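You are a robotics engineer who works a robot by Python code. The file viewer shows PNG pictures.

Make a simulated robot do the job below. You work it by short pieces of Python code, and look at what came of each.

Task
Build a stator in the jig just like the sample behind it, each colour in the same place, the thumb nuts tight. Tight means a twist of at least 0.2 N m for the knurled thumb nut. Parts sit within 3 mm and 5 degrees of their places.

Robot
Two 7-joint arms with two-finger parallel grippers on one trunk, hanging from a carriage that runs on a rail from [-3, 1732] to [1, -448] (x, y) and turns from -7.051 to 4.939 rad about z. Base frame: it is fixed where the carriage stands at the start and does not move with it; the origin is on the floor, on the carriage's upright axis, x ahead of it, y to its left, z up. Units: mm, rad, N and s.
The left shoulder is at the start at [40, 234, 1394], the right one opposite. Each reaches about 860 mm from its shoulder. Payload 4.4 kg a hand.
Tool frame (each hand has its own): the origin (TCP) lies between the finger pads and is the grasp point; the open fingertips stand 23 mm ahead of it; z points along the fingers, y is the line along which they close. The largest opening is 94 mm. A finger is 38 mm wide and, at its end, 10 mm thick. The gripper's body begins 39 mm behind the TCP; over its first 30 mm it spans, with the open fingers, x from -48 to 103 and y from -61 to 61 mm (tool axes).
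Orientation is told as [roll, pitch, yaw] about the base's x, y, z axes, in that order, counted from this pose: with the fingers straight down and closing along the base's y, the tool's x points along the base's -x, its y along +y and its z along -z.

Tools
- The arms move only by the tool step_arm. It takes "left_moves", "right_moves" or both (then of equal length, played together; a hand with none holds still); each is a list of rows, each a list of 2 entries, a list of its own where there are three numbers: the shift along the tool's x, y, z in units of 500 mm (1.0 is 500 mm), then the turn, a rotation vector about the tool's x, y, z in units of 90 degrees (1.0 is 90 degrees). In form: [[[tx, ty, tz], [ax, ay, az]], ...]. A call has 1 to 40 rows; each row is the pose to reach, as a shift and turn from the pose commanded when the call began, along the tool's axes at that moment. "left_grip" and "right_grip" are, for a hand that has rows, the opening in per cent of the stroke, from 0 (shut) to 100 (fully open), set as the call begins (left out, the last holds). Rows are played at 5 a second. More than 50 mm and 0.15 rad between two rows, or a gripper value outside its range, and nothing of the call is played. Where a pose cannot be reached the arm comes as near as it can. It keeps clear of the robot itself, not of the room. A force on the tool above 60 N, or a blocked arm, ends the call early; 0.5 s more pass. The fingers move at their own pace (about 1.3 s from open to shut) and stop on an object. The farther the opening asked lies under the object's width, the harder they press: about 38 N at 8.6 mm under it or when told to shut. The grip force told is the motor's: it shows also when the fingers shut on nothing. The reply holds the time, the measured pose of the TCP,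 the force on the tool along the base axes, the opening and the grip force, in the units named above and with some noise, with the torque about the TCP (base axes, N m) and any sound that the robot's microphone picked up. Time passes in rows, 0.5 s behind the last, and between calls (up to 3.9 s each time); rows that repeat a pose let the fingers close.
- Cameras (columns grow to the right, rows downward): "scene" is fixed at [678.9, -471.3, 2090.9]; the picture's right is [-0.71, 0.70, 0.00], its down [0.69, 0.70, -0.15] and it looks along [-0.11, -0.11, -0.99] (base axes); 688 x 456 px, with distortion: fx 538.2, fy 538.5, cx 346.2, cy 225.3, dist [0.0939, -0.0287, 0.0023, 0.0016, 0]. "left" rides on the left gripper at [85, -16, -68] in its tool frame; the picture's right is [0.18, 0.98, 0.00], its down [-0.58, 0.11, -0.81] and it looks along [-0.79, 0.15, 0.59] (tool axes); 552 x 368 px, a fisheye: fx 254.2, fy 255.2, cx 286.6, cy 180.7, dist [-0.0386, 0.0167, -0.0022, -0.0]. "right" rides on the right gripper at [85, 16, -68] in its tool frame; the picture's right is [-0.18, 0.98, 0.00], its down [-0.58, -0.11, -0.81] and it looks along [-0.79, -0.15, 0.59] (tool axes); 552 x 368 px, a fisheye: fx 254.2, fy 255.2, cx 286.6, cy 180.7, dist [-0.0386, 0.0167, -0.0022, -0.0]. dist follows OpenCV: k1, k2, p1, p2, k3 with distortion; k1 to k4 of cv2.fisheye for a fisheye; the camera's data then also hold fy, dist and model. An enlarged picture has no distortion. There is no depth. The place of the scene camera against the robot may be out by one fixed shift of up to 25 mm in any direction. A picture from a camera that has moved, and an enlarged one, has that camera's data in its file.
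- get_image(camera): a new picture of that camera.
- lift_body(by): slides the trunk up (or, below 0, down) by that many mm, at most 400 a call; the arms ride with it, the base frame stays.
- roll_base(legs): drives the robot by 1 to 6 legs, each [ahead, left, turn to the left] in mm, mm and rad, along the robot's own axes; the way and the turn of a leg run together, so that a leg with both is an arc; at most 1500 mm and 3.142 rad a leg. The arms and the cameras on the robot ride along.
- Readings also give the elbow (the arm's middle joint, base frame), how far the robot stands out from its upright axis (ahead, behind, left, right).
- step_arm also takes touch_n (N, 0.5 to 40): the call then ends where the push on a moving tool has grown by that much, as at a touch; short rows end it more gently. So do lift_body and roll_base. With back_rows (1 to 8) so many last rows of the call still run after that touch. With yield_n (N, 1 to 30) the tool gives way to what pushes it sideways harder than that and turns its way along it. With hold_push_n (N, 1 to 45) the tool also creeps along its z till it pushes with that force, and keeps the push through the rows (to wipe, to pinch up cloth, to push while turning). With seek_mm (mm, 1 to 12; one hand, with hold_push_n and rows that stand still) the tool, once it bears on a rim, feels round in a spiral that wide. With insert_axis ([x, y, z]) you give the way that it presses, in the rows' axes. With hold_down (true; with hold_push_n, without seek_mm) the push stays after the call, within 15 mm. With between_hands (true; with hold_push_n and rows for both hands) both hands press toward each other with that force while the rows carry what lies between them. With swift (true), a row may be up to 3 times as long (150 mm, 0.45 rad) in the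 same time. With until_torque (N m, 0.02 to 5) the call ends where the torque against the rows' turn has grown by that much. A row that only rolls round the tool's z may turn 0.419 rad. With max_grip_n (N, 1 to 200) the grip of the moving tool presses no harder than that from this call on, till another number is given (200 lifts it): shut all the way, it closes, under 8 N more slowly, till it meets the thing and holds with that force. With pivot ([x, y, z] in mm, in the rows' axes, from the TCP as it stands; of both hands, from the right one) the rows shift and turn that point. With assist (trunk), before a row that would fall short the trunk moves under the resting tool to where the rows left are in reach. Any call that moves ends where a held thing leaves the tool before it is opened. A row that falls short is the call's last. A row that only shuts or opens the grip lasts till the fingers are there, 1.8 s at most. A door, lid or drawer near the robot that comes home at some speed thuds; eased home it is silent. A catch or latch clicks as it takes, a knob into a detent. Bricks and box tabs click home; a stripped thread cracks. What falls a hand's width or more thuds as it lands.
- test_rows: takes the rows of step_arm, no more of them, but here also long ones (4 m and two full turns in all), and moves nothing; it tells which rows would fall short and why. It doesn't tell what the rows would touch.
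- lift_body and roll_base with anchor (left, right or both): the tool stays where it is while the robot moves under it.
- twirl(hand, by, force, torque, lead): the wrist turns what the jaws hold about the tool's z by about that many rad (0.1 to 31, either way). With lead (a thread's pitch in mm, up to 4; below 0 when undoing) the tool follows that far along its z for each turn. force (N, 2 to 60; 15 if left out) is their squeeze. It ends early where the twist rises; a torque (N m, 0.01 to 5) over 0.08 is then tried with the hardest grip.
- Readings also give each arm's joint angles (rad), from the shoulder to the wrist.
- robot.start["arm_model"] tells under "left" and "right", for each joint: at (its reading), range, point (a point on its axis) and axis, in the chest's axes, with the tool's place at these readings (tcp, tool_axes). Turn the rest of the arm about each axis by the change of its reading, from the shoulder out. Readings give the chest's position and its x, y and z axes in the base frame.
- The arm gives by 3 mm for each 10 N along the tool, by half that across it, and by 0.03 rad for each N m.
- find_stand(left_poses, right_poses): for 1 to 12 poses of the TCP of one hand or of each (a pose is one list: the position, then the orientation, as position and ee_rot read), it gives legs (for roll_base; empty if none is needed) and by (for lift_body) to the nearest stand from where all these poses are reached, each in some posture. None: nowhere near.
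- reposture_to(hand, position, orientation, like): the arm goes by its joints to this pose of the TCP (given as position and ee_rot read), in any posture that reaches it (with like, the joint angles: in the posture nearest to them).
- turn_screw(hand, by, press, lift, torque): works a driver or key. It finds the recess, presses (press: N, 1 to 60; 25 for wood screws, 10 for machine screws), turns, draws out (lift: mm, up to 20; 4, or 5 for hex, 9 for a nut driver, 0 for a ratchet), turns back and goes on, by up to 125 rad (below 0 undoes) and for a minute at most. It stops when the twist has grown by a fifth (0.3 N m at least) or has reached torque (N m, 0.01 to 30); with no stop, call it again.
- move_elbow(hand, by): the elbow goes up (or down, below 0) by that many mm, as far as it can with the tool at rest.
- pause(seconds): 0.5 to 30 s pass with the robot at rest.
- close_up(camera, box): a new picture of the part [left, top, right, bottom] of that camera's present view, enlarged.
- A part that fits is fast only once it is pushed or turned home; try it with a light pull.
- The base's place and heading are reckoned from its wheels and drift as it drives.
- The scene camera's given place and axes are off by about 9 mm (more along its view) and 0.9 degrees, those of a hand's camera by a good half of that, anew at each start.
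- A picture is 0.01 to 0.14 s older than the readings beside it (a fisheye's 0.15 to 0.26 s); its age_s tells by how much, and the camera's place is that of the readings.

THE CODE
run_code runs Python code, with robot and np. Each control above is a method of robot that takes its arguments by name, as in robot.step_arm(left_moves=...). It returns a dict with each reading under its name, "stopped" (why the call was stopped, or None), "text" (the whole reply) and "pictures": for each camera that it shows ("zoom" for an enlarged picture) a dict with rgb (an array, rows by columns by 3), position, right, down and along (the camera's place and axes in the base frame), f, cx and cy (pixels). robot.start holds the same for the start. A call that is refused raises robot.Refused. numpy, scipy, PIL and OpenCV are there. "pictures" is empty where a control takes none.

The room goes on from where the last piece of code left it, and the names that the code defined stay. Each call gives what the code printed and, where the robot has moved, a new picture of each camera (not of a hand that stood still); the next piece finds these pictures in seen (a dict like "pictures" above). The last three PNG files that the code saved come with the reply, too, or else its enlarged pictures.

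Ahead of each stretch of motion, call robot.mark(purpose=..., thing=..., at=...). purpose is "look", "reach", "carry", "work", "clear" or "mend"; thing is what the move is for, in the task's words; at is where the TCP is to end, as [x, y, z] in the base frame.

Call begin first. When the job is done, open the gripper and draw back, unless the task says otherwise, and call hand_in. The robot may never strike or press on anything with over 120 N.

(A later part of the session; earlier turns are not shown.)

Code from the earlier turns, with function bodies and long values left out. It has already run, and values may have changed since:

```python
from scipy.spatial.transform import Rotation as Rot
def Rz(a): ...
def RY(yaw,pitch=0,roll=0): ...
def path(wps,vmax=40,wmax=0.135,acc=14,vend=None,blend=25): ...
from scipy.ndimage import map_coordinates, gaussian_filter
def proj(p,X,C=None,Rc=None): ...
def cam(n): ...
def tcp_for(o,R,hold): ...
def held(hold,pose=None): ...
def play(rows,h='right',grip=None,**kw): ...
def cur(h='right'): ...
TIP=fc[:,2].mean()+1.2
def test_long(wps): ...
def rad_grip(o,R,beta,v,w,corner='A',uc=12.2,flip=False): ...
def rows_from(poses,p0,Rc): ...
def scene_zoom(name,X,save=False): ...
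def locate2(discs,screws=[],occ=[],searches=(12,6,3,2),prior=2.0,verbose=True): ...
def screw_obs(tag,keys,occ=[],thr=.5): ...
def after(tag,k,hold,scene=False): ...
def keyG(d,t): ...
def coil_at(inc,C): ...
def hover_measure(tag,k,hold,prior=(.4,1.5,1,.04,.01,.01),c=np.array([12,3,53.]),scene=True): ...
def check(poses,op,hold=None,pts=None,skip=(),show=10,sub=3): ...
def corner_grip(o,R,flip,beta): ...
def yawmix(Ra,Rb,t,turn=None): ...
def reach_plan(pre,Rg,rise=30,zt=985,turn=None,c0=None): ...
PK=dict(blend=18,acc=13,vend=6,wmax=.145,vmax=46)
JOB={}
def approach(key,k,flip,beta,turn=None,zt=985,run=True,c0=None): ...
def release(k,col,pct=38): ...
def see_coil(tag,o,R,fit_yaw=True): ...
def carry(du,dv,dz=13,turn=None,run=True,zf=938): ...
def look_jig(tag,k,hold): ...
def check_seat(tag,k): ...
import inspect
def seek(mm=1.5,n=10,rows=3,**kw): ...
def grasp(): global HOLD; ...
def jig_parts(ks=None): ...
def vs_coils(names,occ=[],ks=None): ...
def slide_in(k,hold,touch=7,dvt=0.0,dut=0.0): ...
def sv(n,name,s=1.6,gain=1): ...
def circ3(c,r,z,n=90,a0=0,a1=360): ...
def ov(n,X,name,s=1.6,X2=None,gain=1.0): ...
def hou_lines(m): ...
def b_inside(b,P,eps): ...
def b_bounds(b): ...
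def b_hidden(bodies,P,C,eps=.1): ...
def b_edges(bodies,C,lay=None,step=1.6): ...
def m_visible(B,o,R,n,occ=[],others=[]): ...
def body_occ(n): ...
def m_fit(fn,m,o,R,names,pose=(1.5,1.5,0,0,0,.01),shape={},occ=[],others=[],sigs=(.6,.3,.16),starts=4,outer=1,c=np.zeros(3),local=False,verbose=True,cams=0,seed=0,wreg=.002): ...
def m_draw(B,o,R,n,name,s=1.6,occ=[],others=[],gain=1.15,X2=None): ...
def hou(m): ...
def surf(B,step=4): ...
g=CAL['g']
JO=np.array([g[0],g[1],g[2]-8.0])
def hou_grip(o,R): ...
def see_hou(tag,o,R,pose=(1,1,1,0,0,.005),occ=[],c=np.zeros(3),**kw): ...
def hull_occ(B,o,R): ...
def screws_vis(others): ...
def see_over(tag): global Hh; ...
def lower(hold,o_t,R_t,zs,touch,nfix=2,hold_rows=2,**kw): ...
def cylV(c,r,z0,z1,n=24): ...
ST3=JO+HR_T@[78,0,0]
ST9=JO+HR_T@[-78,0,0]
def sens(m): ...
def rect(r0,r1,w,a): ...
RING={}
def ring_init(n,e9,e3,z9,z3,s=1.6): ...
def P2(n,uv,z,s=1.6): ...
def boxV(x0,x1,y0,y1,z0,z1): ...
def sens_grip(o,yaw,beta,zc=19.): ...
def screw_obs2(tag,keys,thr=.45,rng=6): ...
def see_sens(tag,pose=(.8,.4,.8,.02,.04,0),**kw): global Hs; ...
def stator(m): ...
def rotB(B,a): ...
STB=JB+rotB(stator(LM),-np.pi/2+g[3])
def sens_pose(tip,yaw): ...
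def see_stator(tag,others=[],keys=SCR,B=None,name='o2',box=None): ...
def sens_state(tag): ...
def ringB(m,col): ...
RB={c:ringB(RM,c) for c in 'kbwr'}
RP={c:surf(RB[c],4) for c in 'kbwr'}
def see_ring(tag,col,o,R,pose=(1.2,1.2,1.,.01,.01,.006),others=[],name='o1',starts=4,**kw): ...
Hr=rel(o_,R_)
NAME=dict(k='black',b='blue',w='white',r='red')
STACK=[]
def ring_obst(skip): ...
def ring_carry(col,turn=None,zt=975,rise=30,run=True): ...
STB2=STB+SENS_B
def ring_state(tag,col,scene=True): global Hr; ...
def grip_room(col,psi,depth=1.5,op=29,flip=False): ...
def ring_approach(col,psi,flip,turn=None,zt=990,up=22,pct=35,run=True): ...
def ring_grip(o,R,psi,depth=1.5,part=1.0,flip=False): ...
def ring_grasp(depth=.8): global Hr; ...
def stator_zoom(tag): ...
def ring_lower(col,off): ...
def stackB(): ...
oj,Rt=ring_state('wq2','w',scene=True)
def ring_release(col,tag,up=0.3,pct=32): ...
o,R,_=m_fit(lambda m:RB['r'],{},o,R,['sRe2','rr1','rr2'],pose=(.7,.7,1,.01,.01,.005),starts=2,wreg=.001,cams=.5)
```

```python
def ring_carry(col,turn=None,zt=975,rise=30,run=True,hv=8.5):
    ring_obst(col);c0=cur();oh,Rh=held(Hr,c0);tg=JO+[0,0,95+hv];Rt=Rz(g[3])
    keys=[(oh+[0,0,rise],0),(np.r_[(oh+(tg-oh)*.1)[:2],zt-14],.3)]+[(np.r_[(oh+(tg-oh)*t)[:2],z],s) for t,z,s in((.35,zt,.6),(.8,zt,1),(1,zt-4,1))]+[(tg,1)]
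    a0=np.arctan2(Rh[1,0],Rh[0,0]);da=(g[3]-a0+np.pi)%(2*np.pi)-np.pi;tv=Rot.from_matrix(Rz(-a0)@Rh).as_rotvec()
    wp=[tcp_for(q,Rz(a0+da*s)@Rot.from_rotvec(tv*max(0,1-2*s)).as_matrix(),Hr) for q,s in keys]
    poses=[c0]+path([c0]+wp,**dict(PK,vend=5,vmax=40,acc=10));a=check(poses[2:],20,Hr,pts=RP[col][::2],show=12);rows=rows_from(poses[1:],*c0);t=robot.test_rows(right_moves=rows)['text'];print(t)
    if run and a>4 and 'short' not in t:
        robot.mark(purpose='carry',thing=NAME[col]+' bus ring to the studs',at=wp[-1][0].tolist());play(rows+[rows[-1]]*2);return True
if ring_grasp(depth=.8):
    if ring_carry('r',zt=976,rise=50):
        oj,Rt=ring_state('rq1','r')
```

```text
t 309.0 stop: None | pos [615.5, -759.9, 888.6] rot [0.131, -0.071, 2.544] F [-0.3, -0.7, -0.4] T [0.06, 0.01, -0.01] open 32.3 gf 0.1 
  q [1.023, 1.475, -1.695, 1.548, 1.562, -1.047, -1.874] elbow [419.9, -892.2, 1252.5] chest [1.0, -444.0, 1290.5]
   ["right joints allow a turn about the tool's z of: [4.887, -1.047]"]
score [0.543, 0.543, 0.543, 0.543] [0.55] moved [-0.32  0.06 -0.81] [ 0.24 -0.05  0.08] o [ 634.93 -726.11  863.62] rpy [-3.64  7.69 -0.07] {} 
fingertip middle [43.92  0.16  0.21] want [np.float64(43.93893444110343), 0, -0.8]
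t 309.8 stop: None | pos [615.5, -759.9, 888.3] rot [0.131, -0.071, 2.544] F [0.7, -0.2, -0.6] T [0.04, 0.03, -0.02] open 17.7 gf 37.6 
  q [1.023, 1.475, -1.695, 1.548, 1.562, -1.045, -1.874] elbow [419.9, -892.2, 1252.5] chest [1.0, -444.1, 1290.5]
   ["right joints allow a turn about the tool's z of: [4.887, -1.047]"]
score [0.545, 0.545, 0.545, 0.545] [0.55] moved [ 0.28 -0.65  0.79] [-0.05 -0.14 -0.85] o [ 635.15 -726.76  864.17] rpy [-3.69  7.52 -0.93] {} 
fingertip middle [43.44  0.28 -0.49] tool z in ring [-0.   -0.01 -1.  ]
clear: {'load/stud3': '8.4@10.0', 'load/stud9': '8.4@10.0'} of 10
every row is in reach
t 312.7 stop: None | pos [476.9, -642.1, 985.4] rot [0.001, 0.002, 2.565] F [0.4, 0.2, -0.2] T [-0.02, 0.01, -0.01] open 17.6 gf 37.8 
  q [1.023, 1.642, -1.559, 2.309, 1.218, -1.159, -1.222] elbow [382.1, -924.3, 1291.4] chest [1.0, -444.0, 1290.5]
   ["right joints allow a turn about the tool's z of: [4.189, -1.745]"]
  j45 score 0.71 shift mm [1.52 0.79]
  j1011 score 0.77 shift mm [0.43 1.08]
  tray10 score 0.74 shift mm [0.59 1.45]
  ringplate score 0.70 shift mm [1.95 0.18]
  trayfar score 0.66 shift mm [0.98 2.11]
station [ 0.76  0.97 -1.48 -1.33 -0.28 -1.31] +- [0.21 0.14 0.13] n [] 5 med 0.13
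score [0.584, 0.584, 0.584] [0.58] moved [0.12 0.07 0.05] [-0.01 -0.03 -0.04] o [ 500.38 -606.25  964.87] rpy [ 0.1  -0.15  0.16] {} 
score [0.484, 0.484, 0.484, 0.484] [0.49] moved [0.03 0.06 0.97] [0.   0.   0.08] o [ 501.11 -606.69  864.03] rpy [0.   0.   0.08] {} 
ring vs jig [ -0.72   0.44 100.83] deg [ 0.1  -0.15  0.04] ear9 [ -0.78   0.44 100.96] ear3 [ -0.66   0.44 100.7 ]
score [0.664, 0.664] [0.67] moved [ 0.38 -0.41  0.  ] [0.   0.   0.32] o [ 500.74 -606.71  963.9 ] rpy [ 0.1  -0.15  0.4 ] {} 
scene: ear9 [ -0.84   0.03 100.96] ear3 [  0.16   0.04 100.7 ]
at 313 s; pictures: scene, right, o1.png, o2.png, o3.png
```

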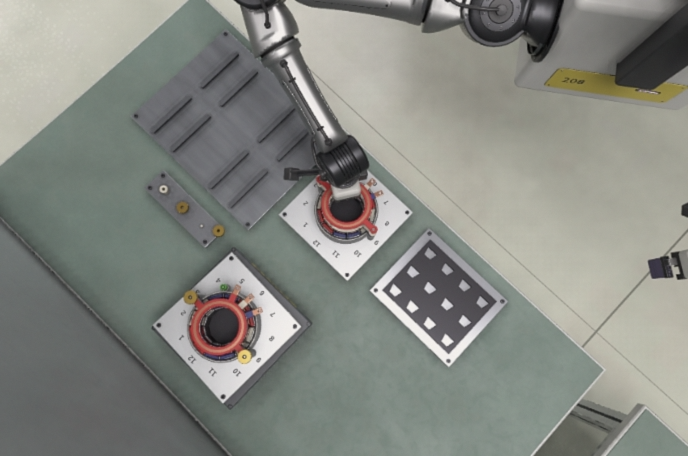

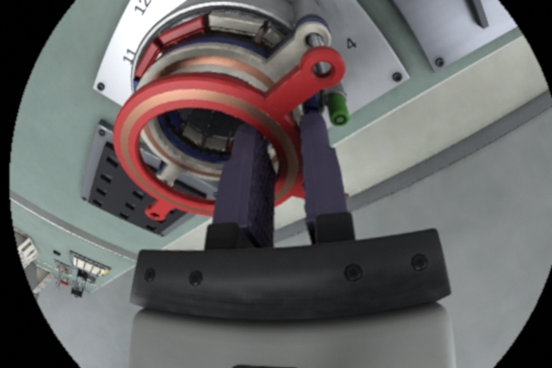

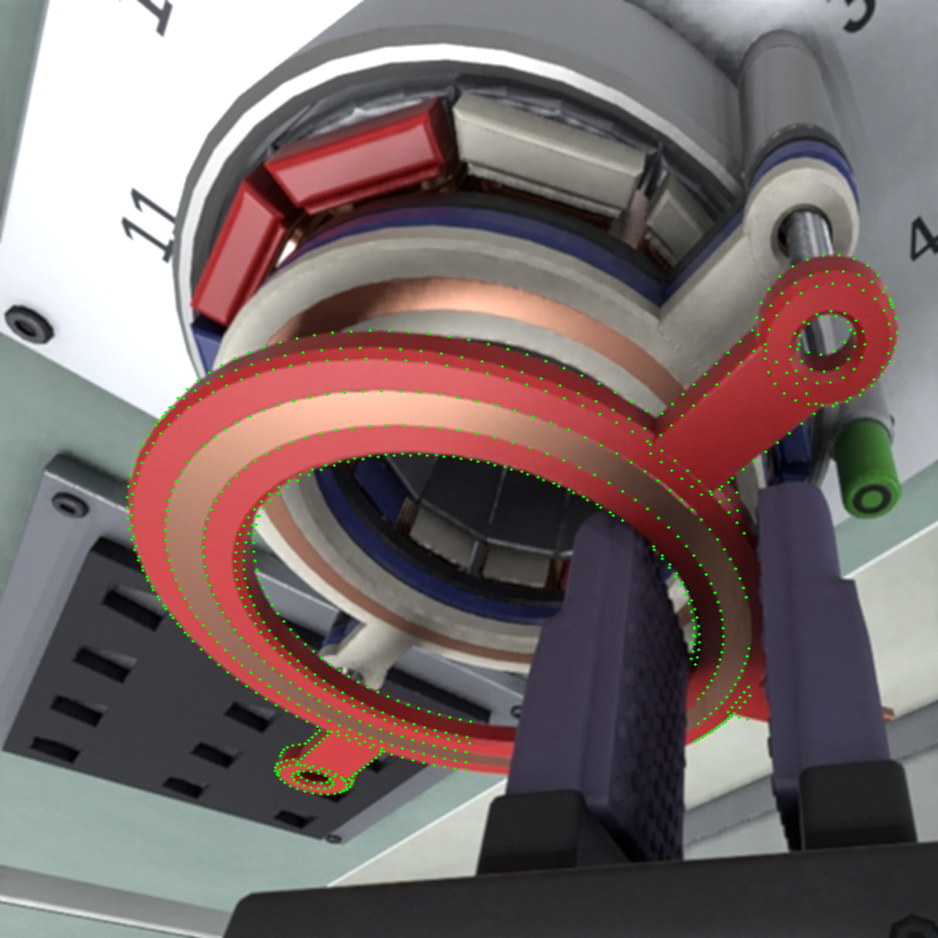

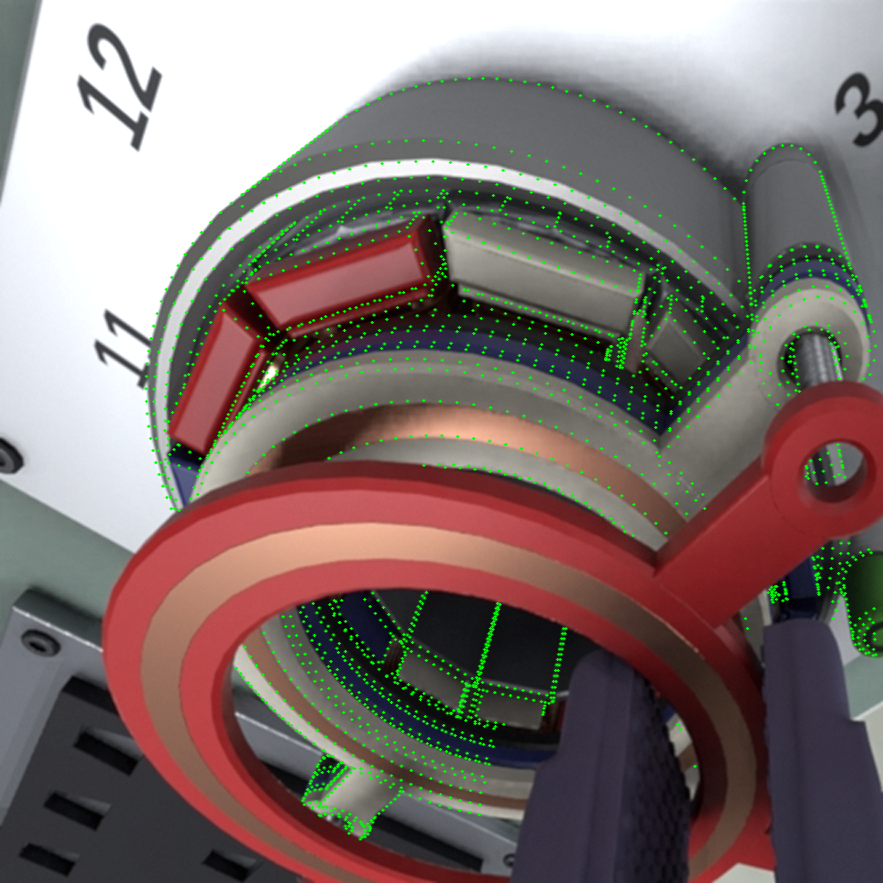

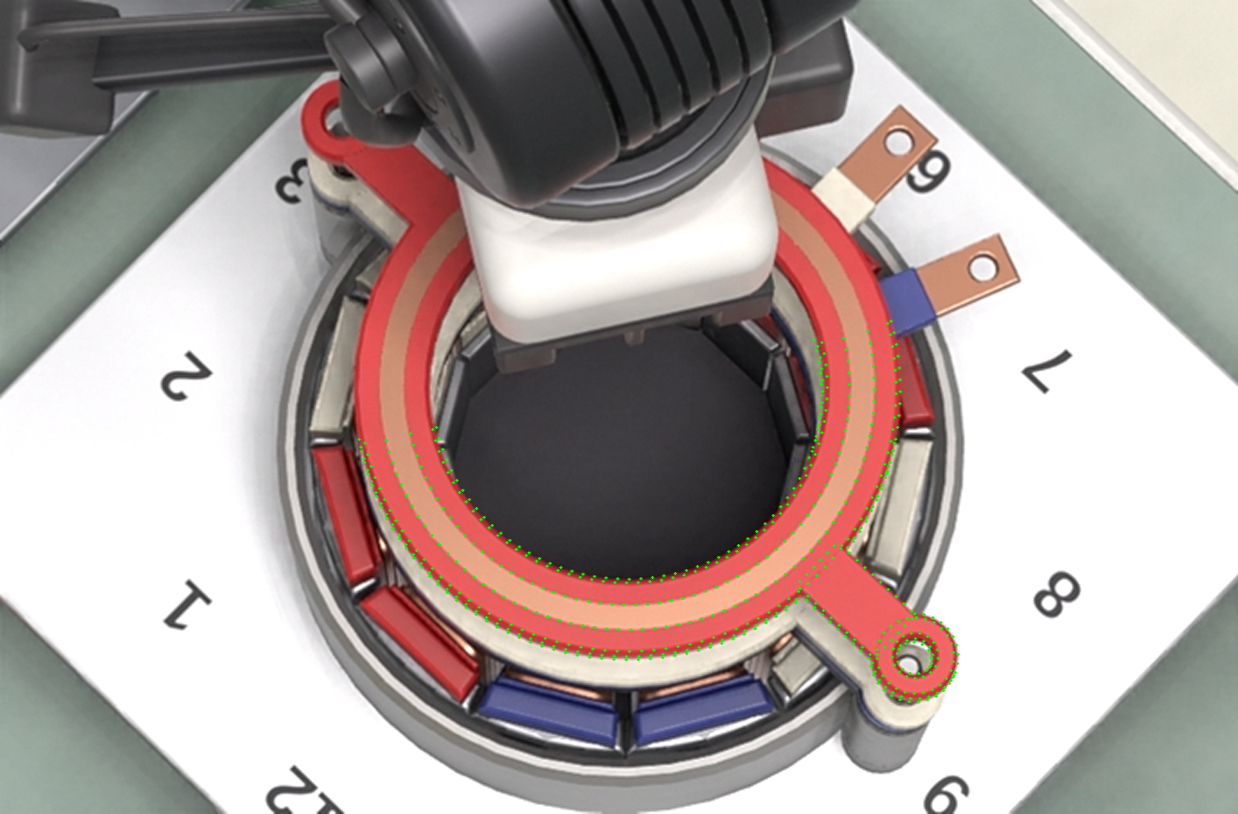

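```python
ring_lower('r',[-.1,.15]);oj,Rt=ring_state('rq2','r',scene=True)
```

```text
t 314.6 stop: stopped in row 7 (right hand): the force on the tool changed by as much as was asked; the commanded pose now lies on the row's line, as far along as the tool got | pos [478.5, -643.8, 978.2] rot [0.001, 0.002, 2.565] F [0.7, -0.4, -1.4] T [-0.02, 0.02, -0.01] open 17.6 gf 37.8 
  q [1.009, 1.632, -1.564, 2.295, 1.204, -1.145, -1.22] elbow [384.6, -919.5, 1286.6] chest [1.0, -444.0, 1290.5]
   ["right joints allow a turn about the tool's z of: [4.189, -1.745]", "stopped in row 7 (right hand): the force on the tool changed by as much as was asked; the commanded pose now lies on the row's line, as far along as the tool got"]
  j45 score 0.72 shift mm [1.01 1.33]
  j1011 score 0.76 shift mm [0.7  1.87]
  tray10 score 0.73 shift mm [0.72 2.01]
  ringplate score 0.70 shift mm [1.24 0.63]
station [ 0.98  0.23 -1.48 -0.85  0.34 -2.23] +- [0.22 0.18 0.13] n [] 4 med 0.11
score [0.582, 0.581, 0.581] [0.58] moved [ 0.05 -0.04  0.02] [-0.07 -0.05  0.  ] o [ 502.46 -607.05  958.54] rpy [ 0.11 -0.11  0.13] {} 
score [0.466, 0.466, 0.466, 0.465] [0.47] moved [ 0.33 -0.26  0.83] [0.   0.   0.12] o [ 501.41 -607.01  863.89] rpy [0.   0.   0.12] {} 
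ring vs jig [ 1.05 -0.04 94.64] deg [ 0.12 -0.11 -0.02] ear9 [ 1.09 -0.04 94.8 ] ear3 [ 1.02 -0.04 94.49]
score [0.665, 0.665] [0.67] moved [ 0.28 -0.22  0.  ] [0.   0.   0.31] o [ 502.41 -607.01  957.71] rpy [ 0.11 -0.11  0.32] {} 
scene: ear9 [ 0.94 -0.26 94.8 ] ear3 [ 1.72 -0.25 94.49]
at 315 s; pictures: scene, right, o1.png, o2.png, o3.png
```

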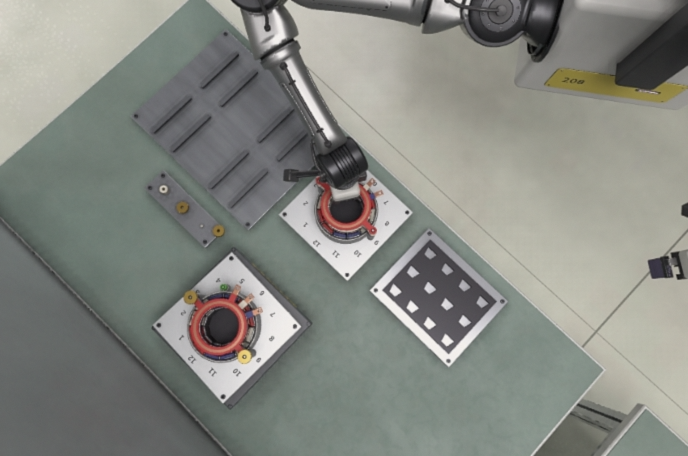

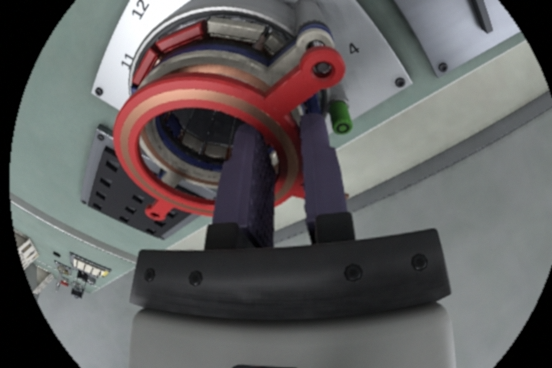

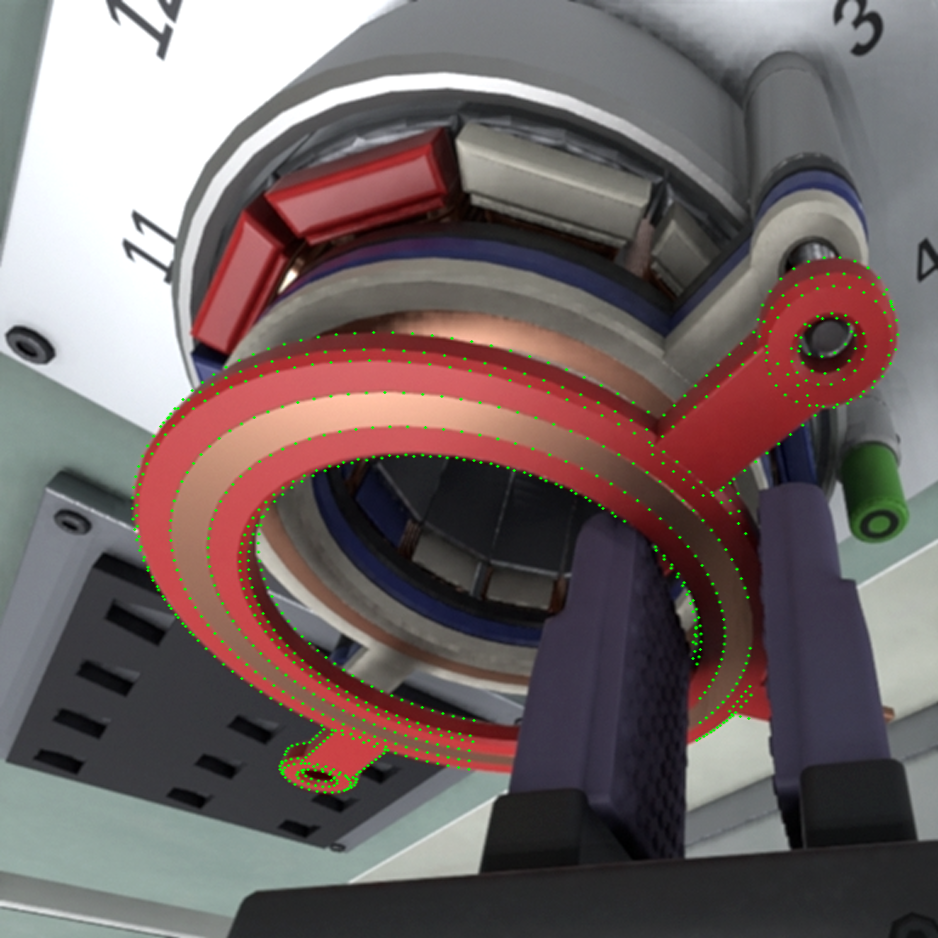

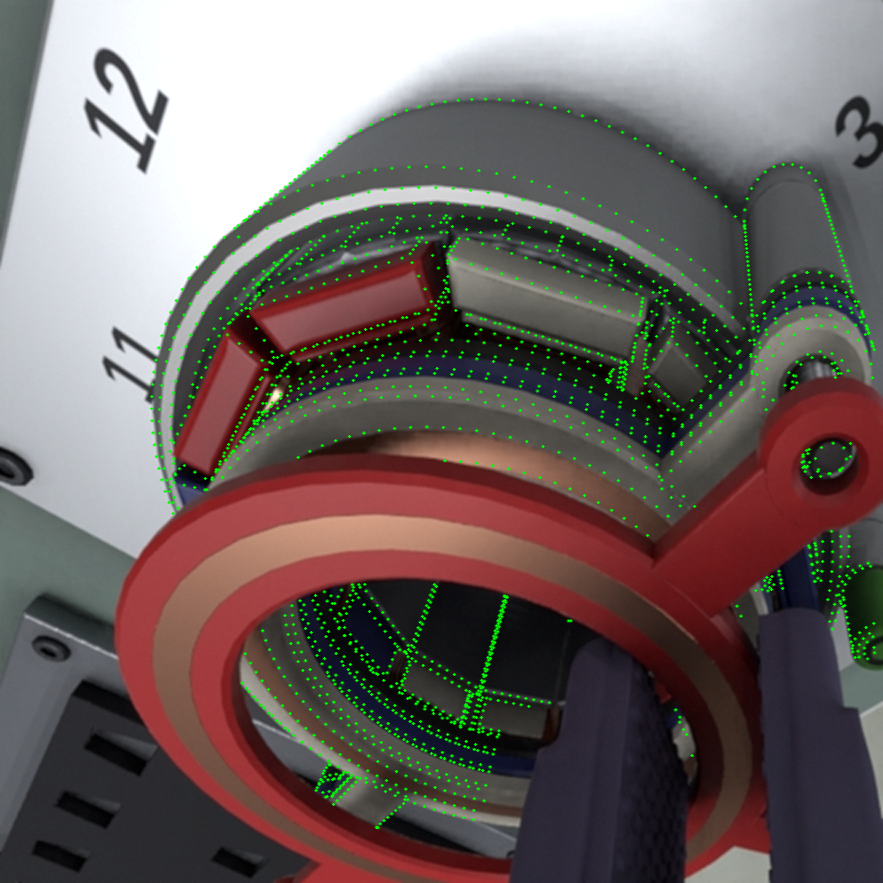

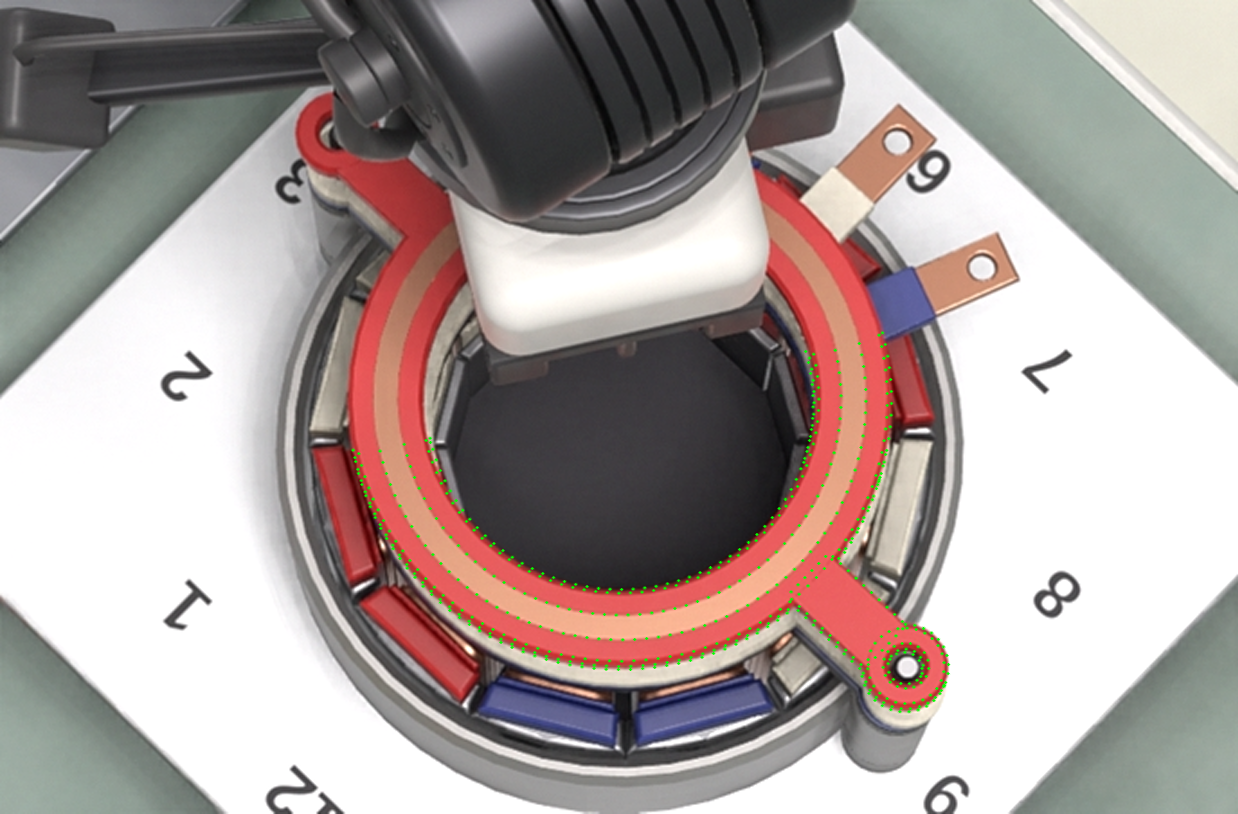

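```python
z=59.3+5.7*3
r=lower(Hr,oj+[.1,.05,0],Rz(np.radians(-.12))@Rt,[95.3,95.2,94.3,93,91,88,84,80.5,z+1.3,z],6,hold_rows=1)
oj,Rt=ring_state('rq3','r',scene=True)
```

```text
t 317.0 stop: None | pos [478.0, -643.8, 962.0] rot [0.011, -0.001, 2.566] F [-1.0, -1.1, 0.9] T [0.0, 0.02, -0.02] open 17.6 gf 38.4 
  q [0.979, 1.606, -1.585, 2.271, 1.171, -1.115, -1.206] elbow [390.4, -916.9, 1279.2] chest [1.1, -444.1, 1290.6]
   ["right joints allow a turn about the tool's z of: [4.189, -1.745]"]
  j45 score 0.71 shift mm [0.79 0.48]
  j1011 score 0.76 shift mm [-0.33  0.96]
  tray10 score 0.73 shift mm [-0.18  1.25]
  ringplate score 0.70 shift mm [ 1.1  -0.12]
station [ 0.13  0.38 -1.19 -0.79  0.44 -1.95] +- [0.21 0.17 0.12] n [] 4 med 0.06
score [0.592, 0.592, 0.592] [0.59] moved [-0.    0.    0.01] [0.03 0.03 0.02] o [ 501.05 -607.48  940.66] rpy [-0.25  0.05  0.15] {} 
score [0.503, 0.503, 0.503, 0.503] [0.51] moved [-0.   -0.38  0.66] [0.   0.   0.06] o [ 501.08 -607.13  863.73] rpy [0.   0.   0.06] {} 
ring vs jig [-0.02 -0.35 76.93] deg [-0.25  0.05  0.05] ear9 [-0.09 -0.35 76.59] ear3 [ 0.04 -0.35 77.27]
score [0.677, 0.677] [0.68] moved [ 0.36 -0.41  0.  ] [0.  0.  0.4] o [ 501.41 -607.51  939.99] rpy [-0.25  0.05  0.48] {} 
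scene: ear9 [-0.28 -0.76 76.59] ear3 [ 0.94 -0.76 77.27]
at 317 s; pictures: scene, right, o1.png, o2.png, o3.png
```

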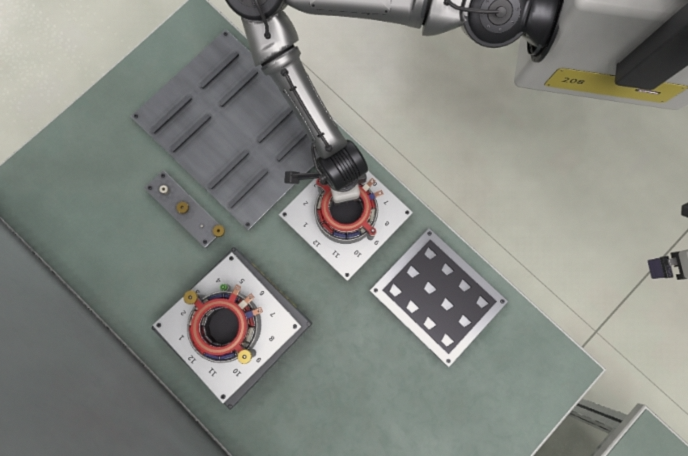

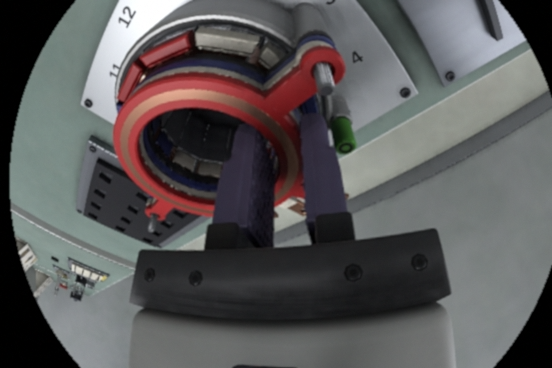

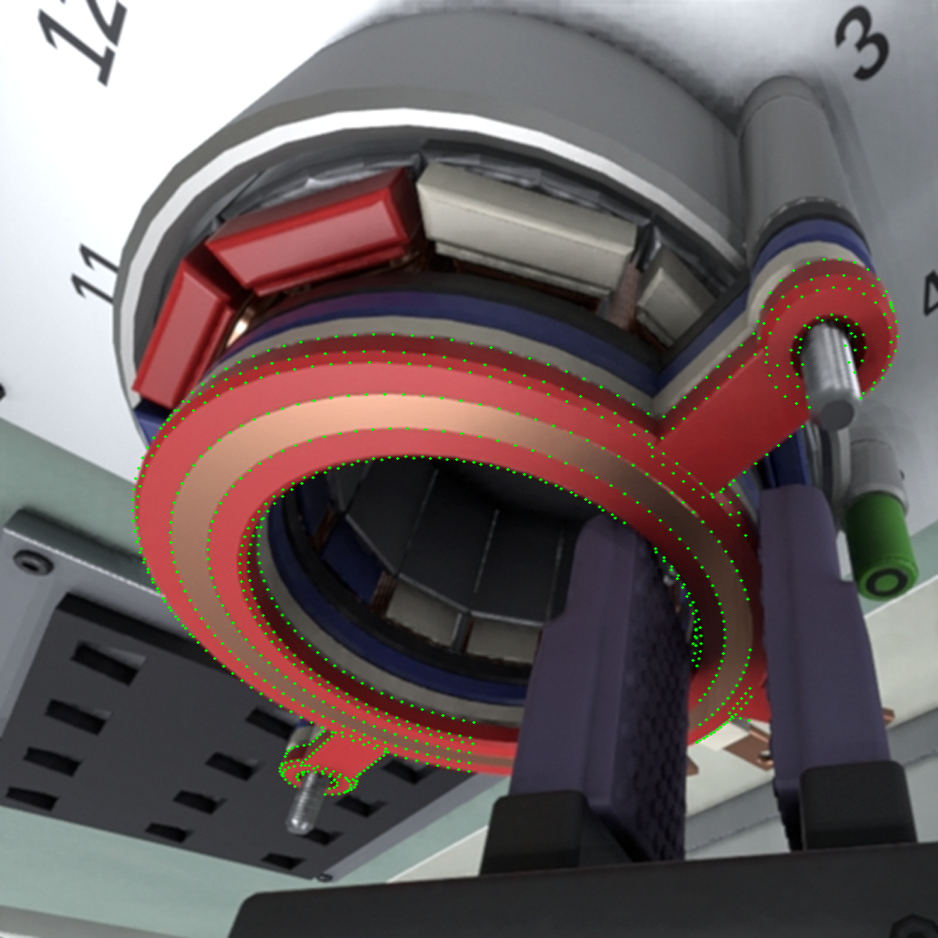

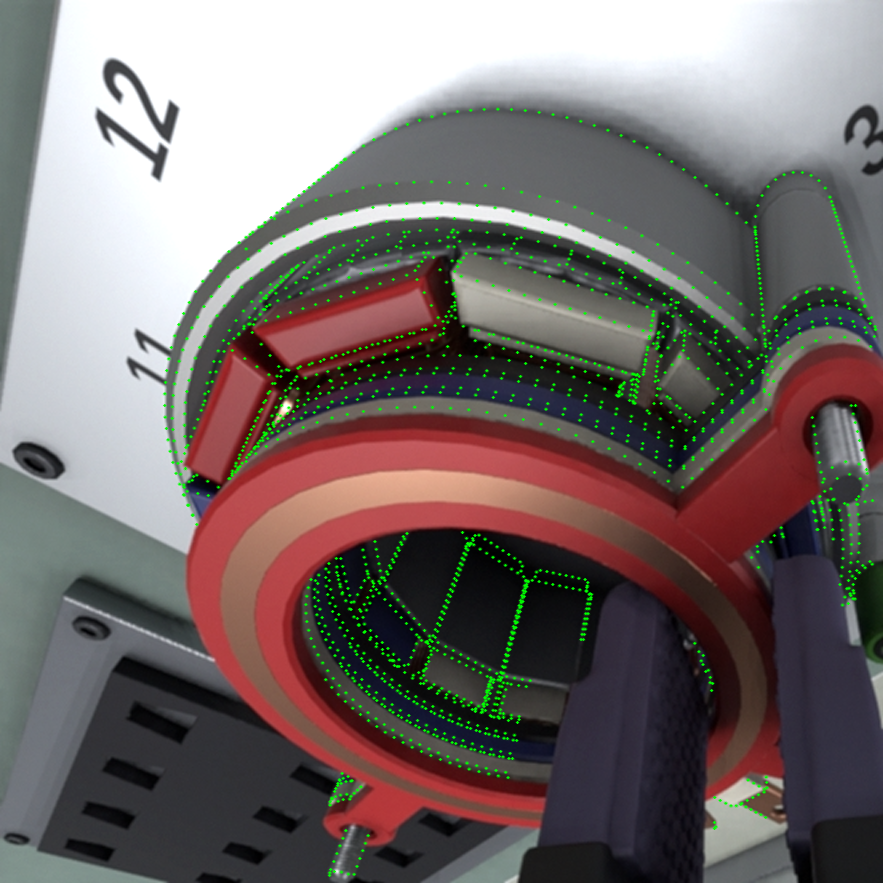

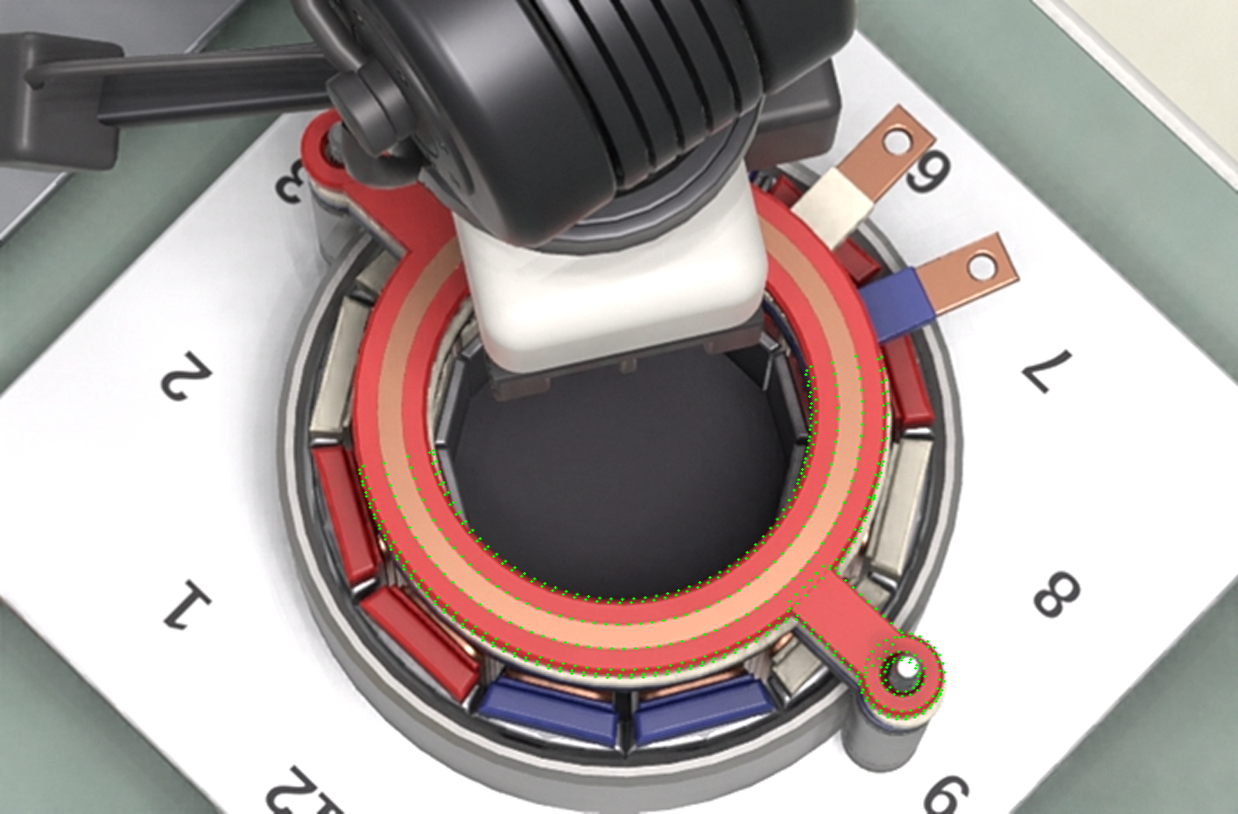

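```python
ring_release('r','rr3');ring_obst(None)
def nutB(m): return [('rev',(0,0),[(m['ri'],0),(m['rc'],0),(m['rc'],m['hc']),(m['ri'],m['hc'])]),('rev',(0,0),[(m['ri'],m['hc']),(m['r']-m['c'],m['hc']),(m['r'],m['hc']+m['c']),(m['r'],m['h']-m['c']),(m['r']-m['c'],m['h']),(m['ri']+m['ci'],m['h']),(m['ri'],m['h']-m['ci'])])]
NM=dict(ri=3.1,rc=7.,hc=4.,r=13.,h=14.,c=.8,ci=.7)
o1,_,NM1=m_fit(nutB,NM,np.array([751.4,-881.8,859.7]),np.eye(3),['sNu','far1'],pose=(1,1,0,0,0,0),shape=dict(ri=.3,rc=.7,hc=.7,r=.5,h=.7),starts=4,outer=2,cams=.8,wreg=.001);m_draw(nutB(NM1),o1+m_fit.dc[1],np.eye(3),'far1','o1',2)
o2,R2,NM2=m_fit(nutB,NM1,np.array([732.2,-784.1,862.]),np.eye(3),['sNu','nu1','nu2','far1'],pose=(1,1,1.5,.06,.06,0),shape=dict(ri=.3,hc=.5,r=.3,h=.5,c=.2,ci=.2),starts=5,outer=2,cams=.6,wreg=.001);m_draw(nutB(NM2),o2+m_fit.dc[1],R2,'nu1','o3',1.8)
```

```text
t 318.2 stop: None | pos [478.3, -643.2, 960.9] rot [0.011, -0.001, 2.566] F [-0.2, 0.1, -0.1] T [0.02, -0.02, 0.0] open 29.6 gf 0.1 
  q [0.977, 1.602, -1.583, 2.267, 1.169, -1.115, -1.204] elbow [393.4, -914.4, 1280.0] chest [1.0, -444.0, 1290.5]
   ["right joints allow a turn about the tool's z of: [4.189, -1.745]"]
  j45 score 0.70 shift mm [1.6  0.88]
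  j1011 score 0.76 shift mm [1.51 1.28]
  tray10 score 0.73 shift mm [1.69 1.38]
  ringplate score 0.70 shift mm [1.97 0.26]
station [ 1.25  0.81 -1.   -0.19  0.05 -2.24] +- [0.21 0.17 0.12] n [] 4 med 0.12
score [0.518, 0.518, 0.518, 0.517] [0.52] moved [ 0.3  -0.08  0.41] [0.  0.  0.1] o [ 501.38 -606.83  863.47] rpy [0.  0.  0.1] {} 
score [0.594, 0.594, 0.594, 0.594] [0.6] moved [ 0.02 -0.53  0.32] [ 0.09 -0.14  0.01] o [ 501.4  -607.36  940.2 ] rpy [ 0.09 -0.15  0.1 ] {} 
seat [ 0.02 -0.53 76.72] nominal z 76.4 deg [ 0.09 -0.14  0.01]
not seen in far1
not seen in far1
score [0.561] [0.56] moved [-0.   -0.33  0.  ] [0. 0. 0.] o [ 751.4  -882.13  859.7 ] rpy [0. 0. 0.] {'ri': 3.37, 'rc': 7.0, 'hc': 3.79, 'r': 13.17, 'h': 13.79} [[0.1, -0.13, -0.09], [-0.01, -0.01, -0.01]]
score [0.573] [0.59 0.58 0.59 0.56] moved [-0.07 -1.12 -1.31] [0.14 0.16 0.  ] o [ 732.13 -785.22  860.69] rpy [0.14 0.16 0.  ] {'ri': 3.36, 'hc': 4.39, 'r': 13.11, 'h': 13.6, 'c': 0.79, 'ci': 0.69} [[0.13, 0.32, -0.11], [0.41, 0.38, -0.11], [0.0, -0.42, 0.22], [-0.34, -0.58, 0.29]]
at 318 s; pictures: scene, right, o2.png, o1.png, o3.png
```

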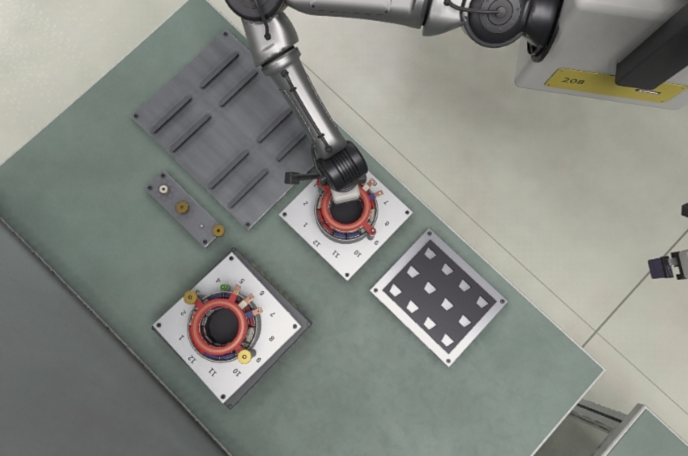

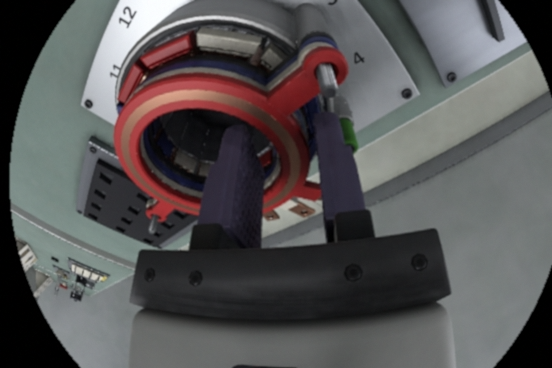

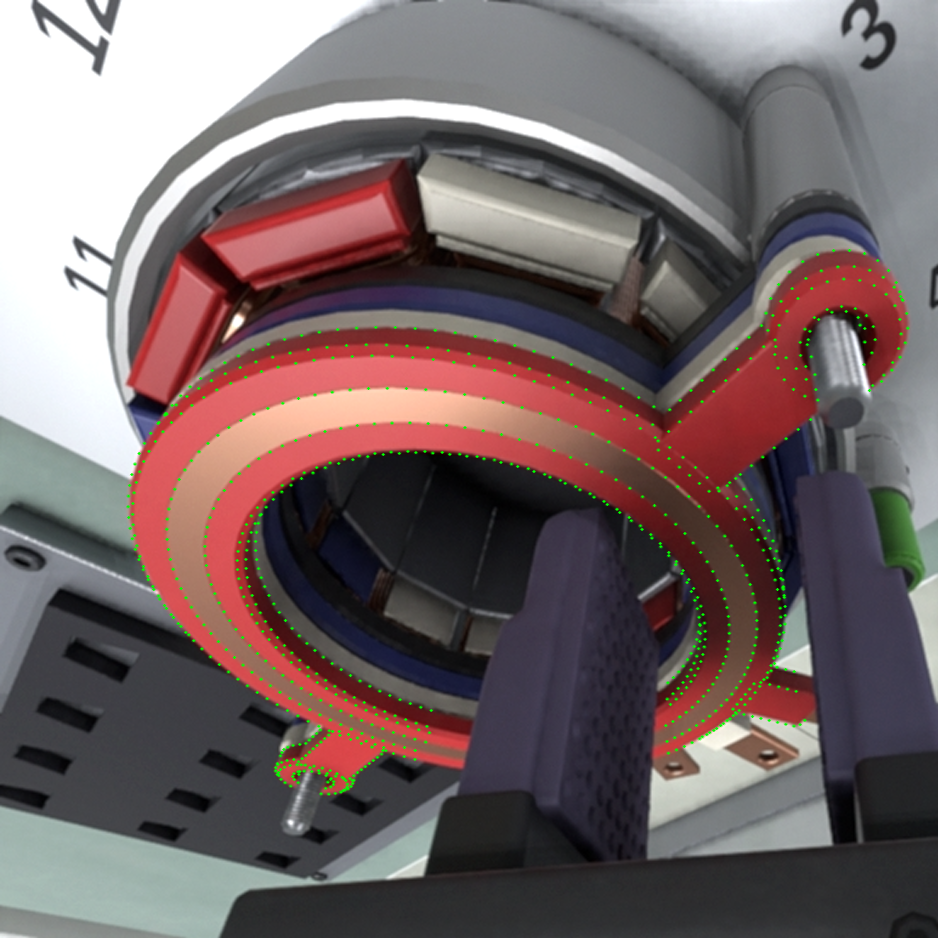

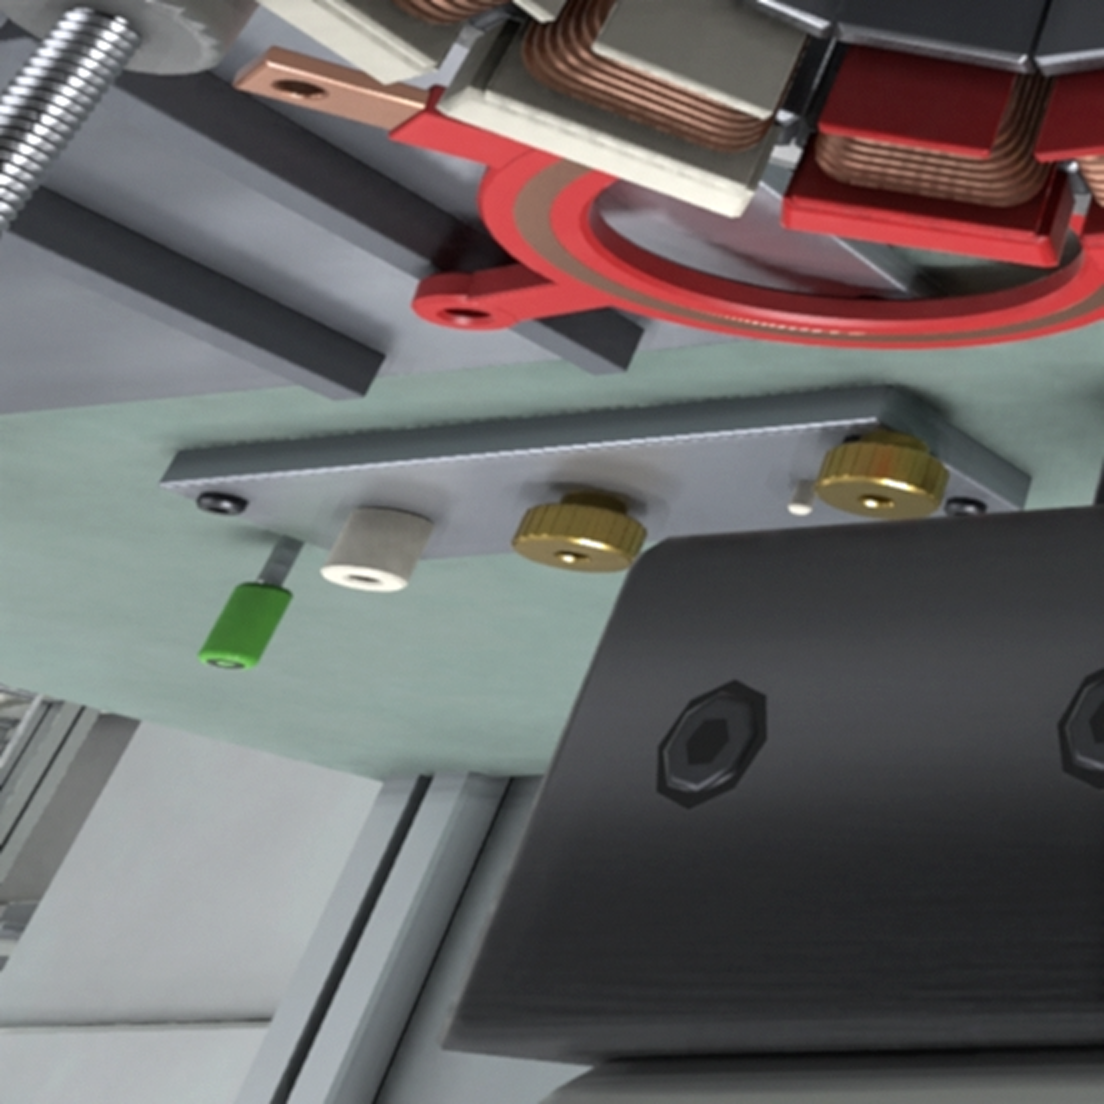

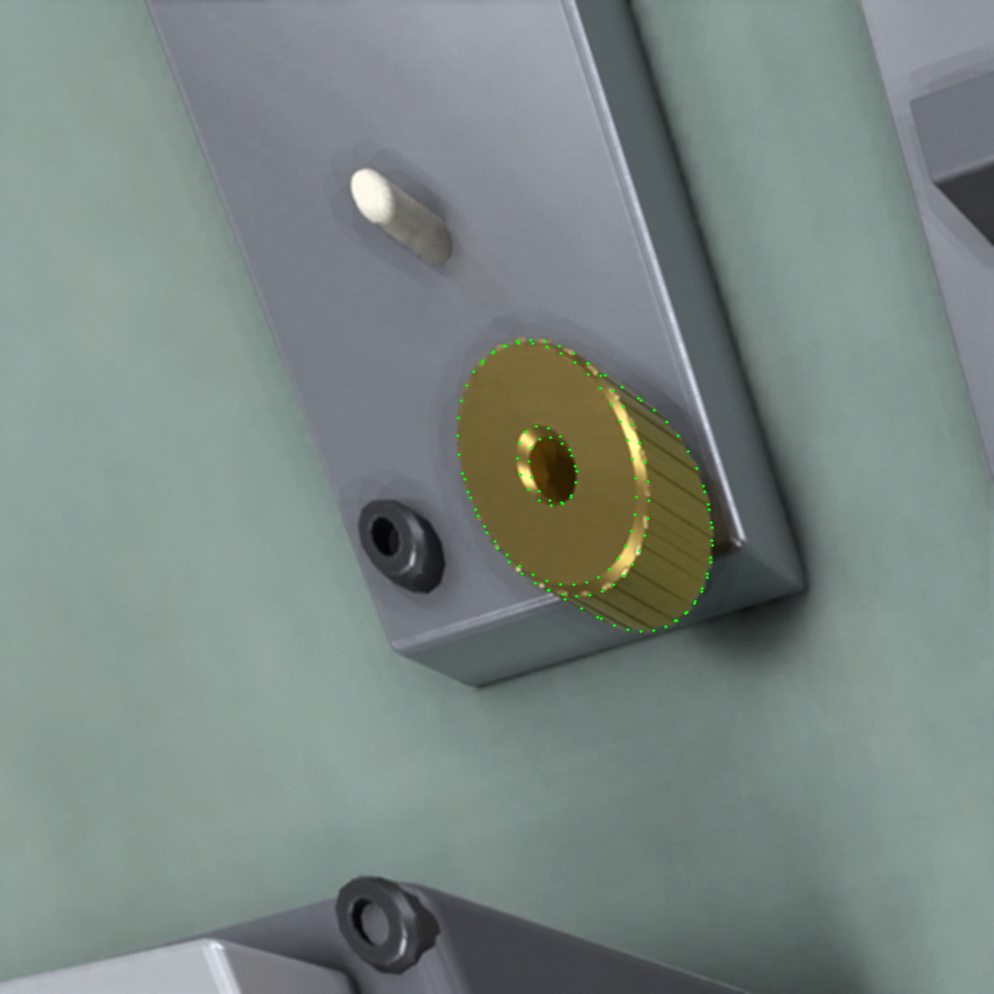

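```python
for n in('bk2','se1','kq2r','kr1r'):
    p=cam(n);zs=np.arange(66,92,.02);X=ST3+np.c_[np.zeros((len(zs),2)),zs];d=p['position']-ST3;d[2]=0;d/=np.linalg.norm(d);u=proj(p,X+d*2.8);ok=(u>3).all(1)&(u<548).all(1)
    if ok.sum()<300: continue
    I=map_coordinates(p['rgb'].mean(2),[u[ok,1],u[ok,0]],order=1);I=I-gaussian_filter(I,60);f=np.linspace(.3,2.5,900);A=np.abs(np.exp(2j*np.pi*f[:,None]*zs[ok])@I);print(n,'pitch',1/f[A.argmax()],A.max()/A.mean())
NM=dict(NM2,r=13.1,h=13.7,hc=4.4);NB=nutB(NM);NP=surf(NB,3)
NUT={2:np.array([732.2,-784.9,860.2]),1:np.array([751.5,-882.,859.8])}
ZG=3.6   # fingertip height over the nut's underside
def nut_grip(o,yaw): 
    R=RY(np.radians(yaw));return o+[0,0,ZG+TIP],R
def nut_approach(k,yaw,stud,yaw2,up=22,run=True,turn=None):
    pg,Rg=nut_grip(NUT[k],yaw);pre=pg+[0,0,up];JOB.update(nut=k,yaw=yaw,stud=stud,yaw2=yaw2)
    c0=cur();wp=reach_plan(pre,Rg,rise=max(22,992-c0[0][2]),zt=992,c0=c0,turn=turn);wp[3]=(wp[3][0]-[0,0,15],wp[3][1]);poses=[c0]+path([c0]+wp,**PK);a=check(poses[2:],42,show=14);b=check([(pre,Rg),(pg,Rg)],42,show=14)
    rows=rows_from(poses[1:],*c0);t=robot.test_rows(right_moves=rows)['text'];print(t);pA,RA=nut_grip(stud+[0,0,95],yaw2)
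    ok=test_long(wp+[(pg,Rg),(pg+[0,0,70],Rg),((pg+pA)/2+[0,0,60],yawmix(Rg,RA,.5)),(pA+[0,0,12],RA),(pA,RA)]+[(pA,RY(np.radians(yaw2-d))) for d in(100,200,290)])
    if run and ok and min(a,b)>2 and 'short' not in t:
        robot.mark(purpose='reach',thing='thumb nut',at=pre.tolist());play(rows+[rows[-1]]*2,grip=45);return True
nut_approach(2,150,ST9,235,run=False)
```

```text
bk2 pitch 1.0025649604103937 18.8199719794954
se1 pitch 1.0025649604103937 11.046237160790923
kq2r pitch 1.0050307434320849 6.389004291301139
kr1r pitch 0.9928216454997238 9.36066125709239
clear: {'finger/nut2': '8.8@11.0', 'finger/stud3': '12.0@0.0', 'finger/stand': '13.8@8.0'} of 11
clear: {'finger/small': '3.9@1.0', 'body/sampleplate': '4.6@1.0', 'finger/nut2': '6.7@0.3', 'finger/table': '12.1@1.0', 'finger/npin': '12.2@0.3', 'body/stand': '12.7@1.0'} of 1
every row is in reach
every row is in reach
at 318 s; pictures: scene
```

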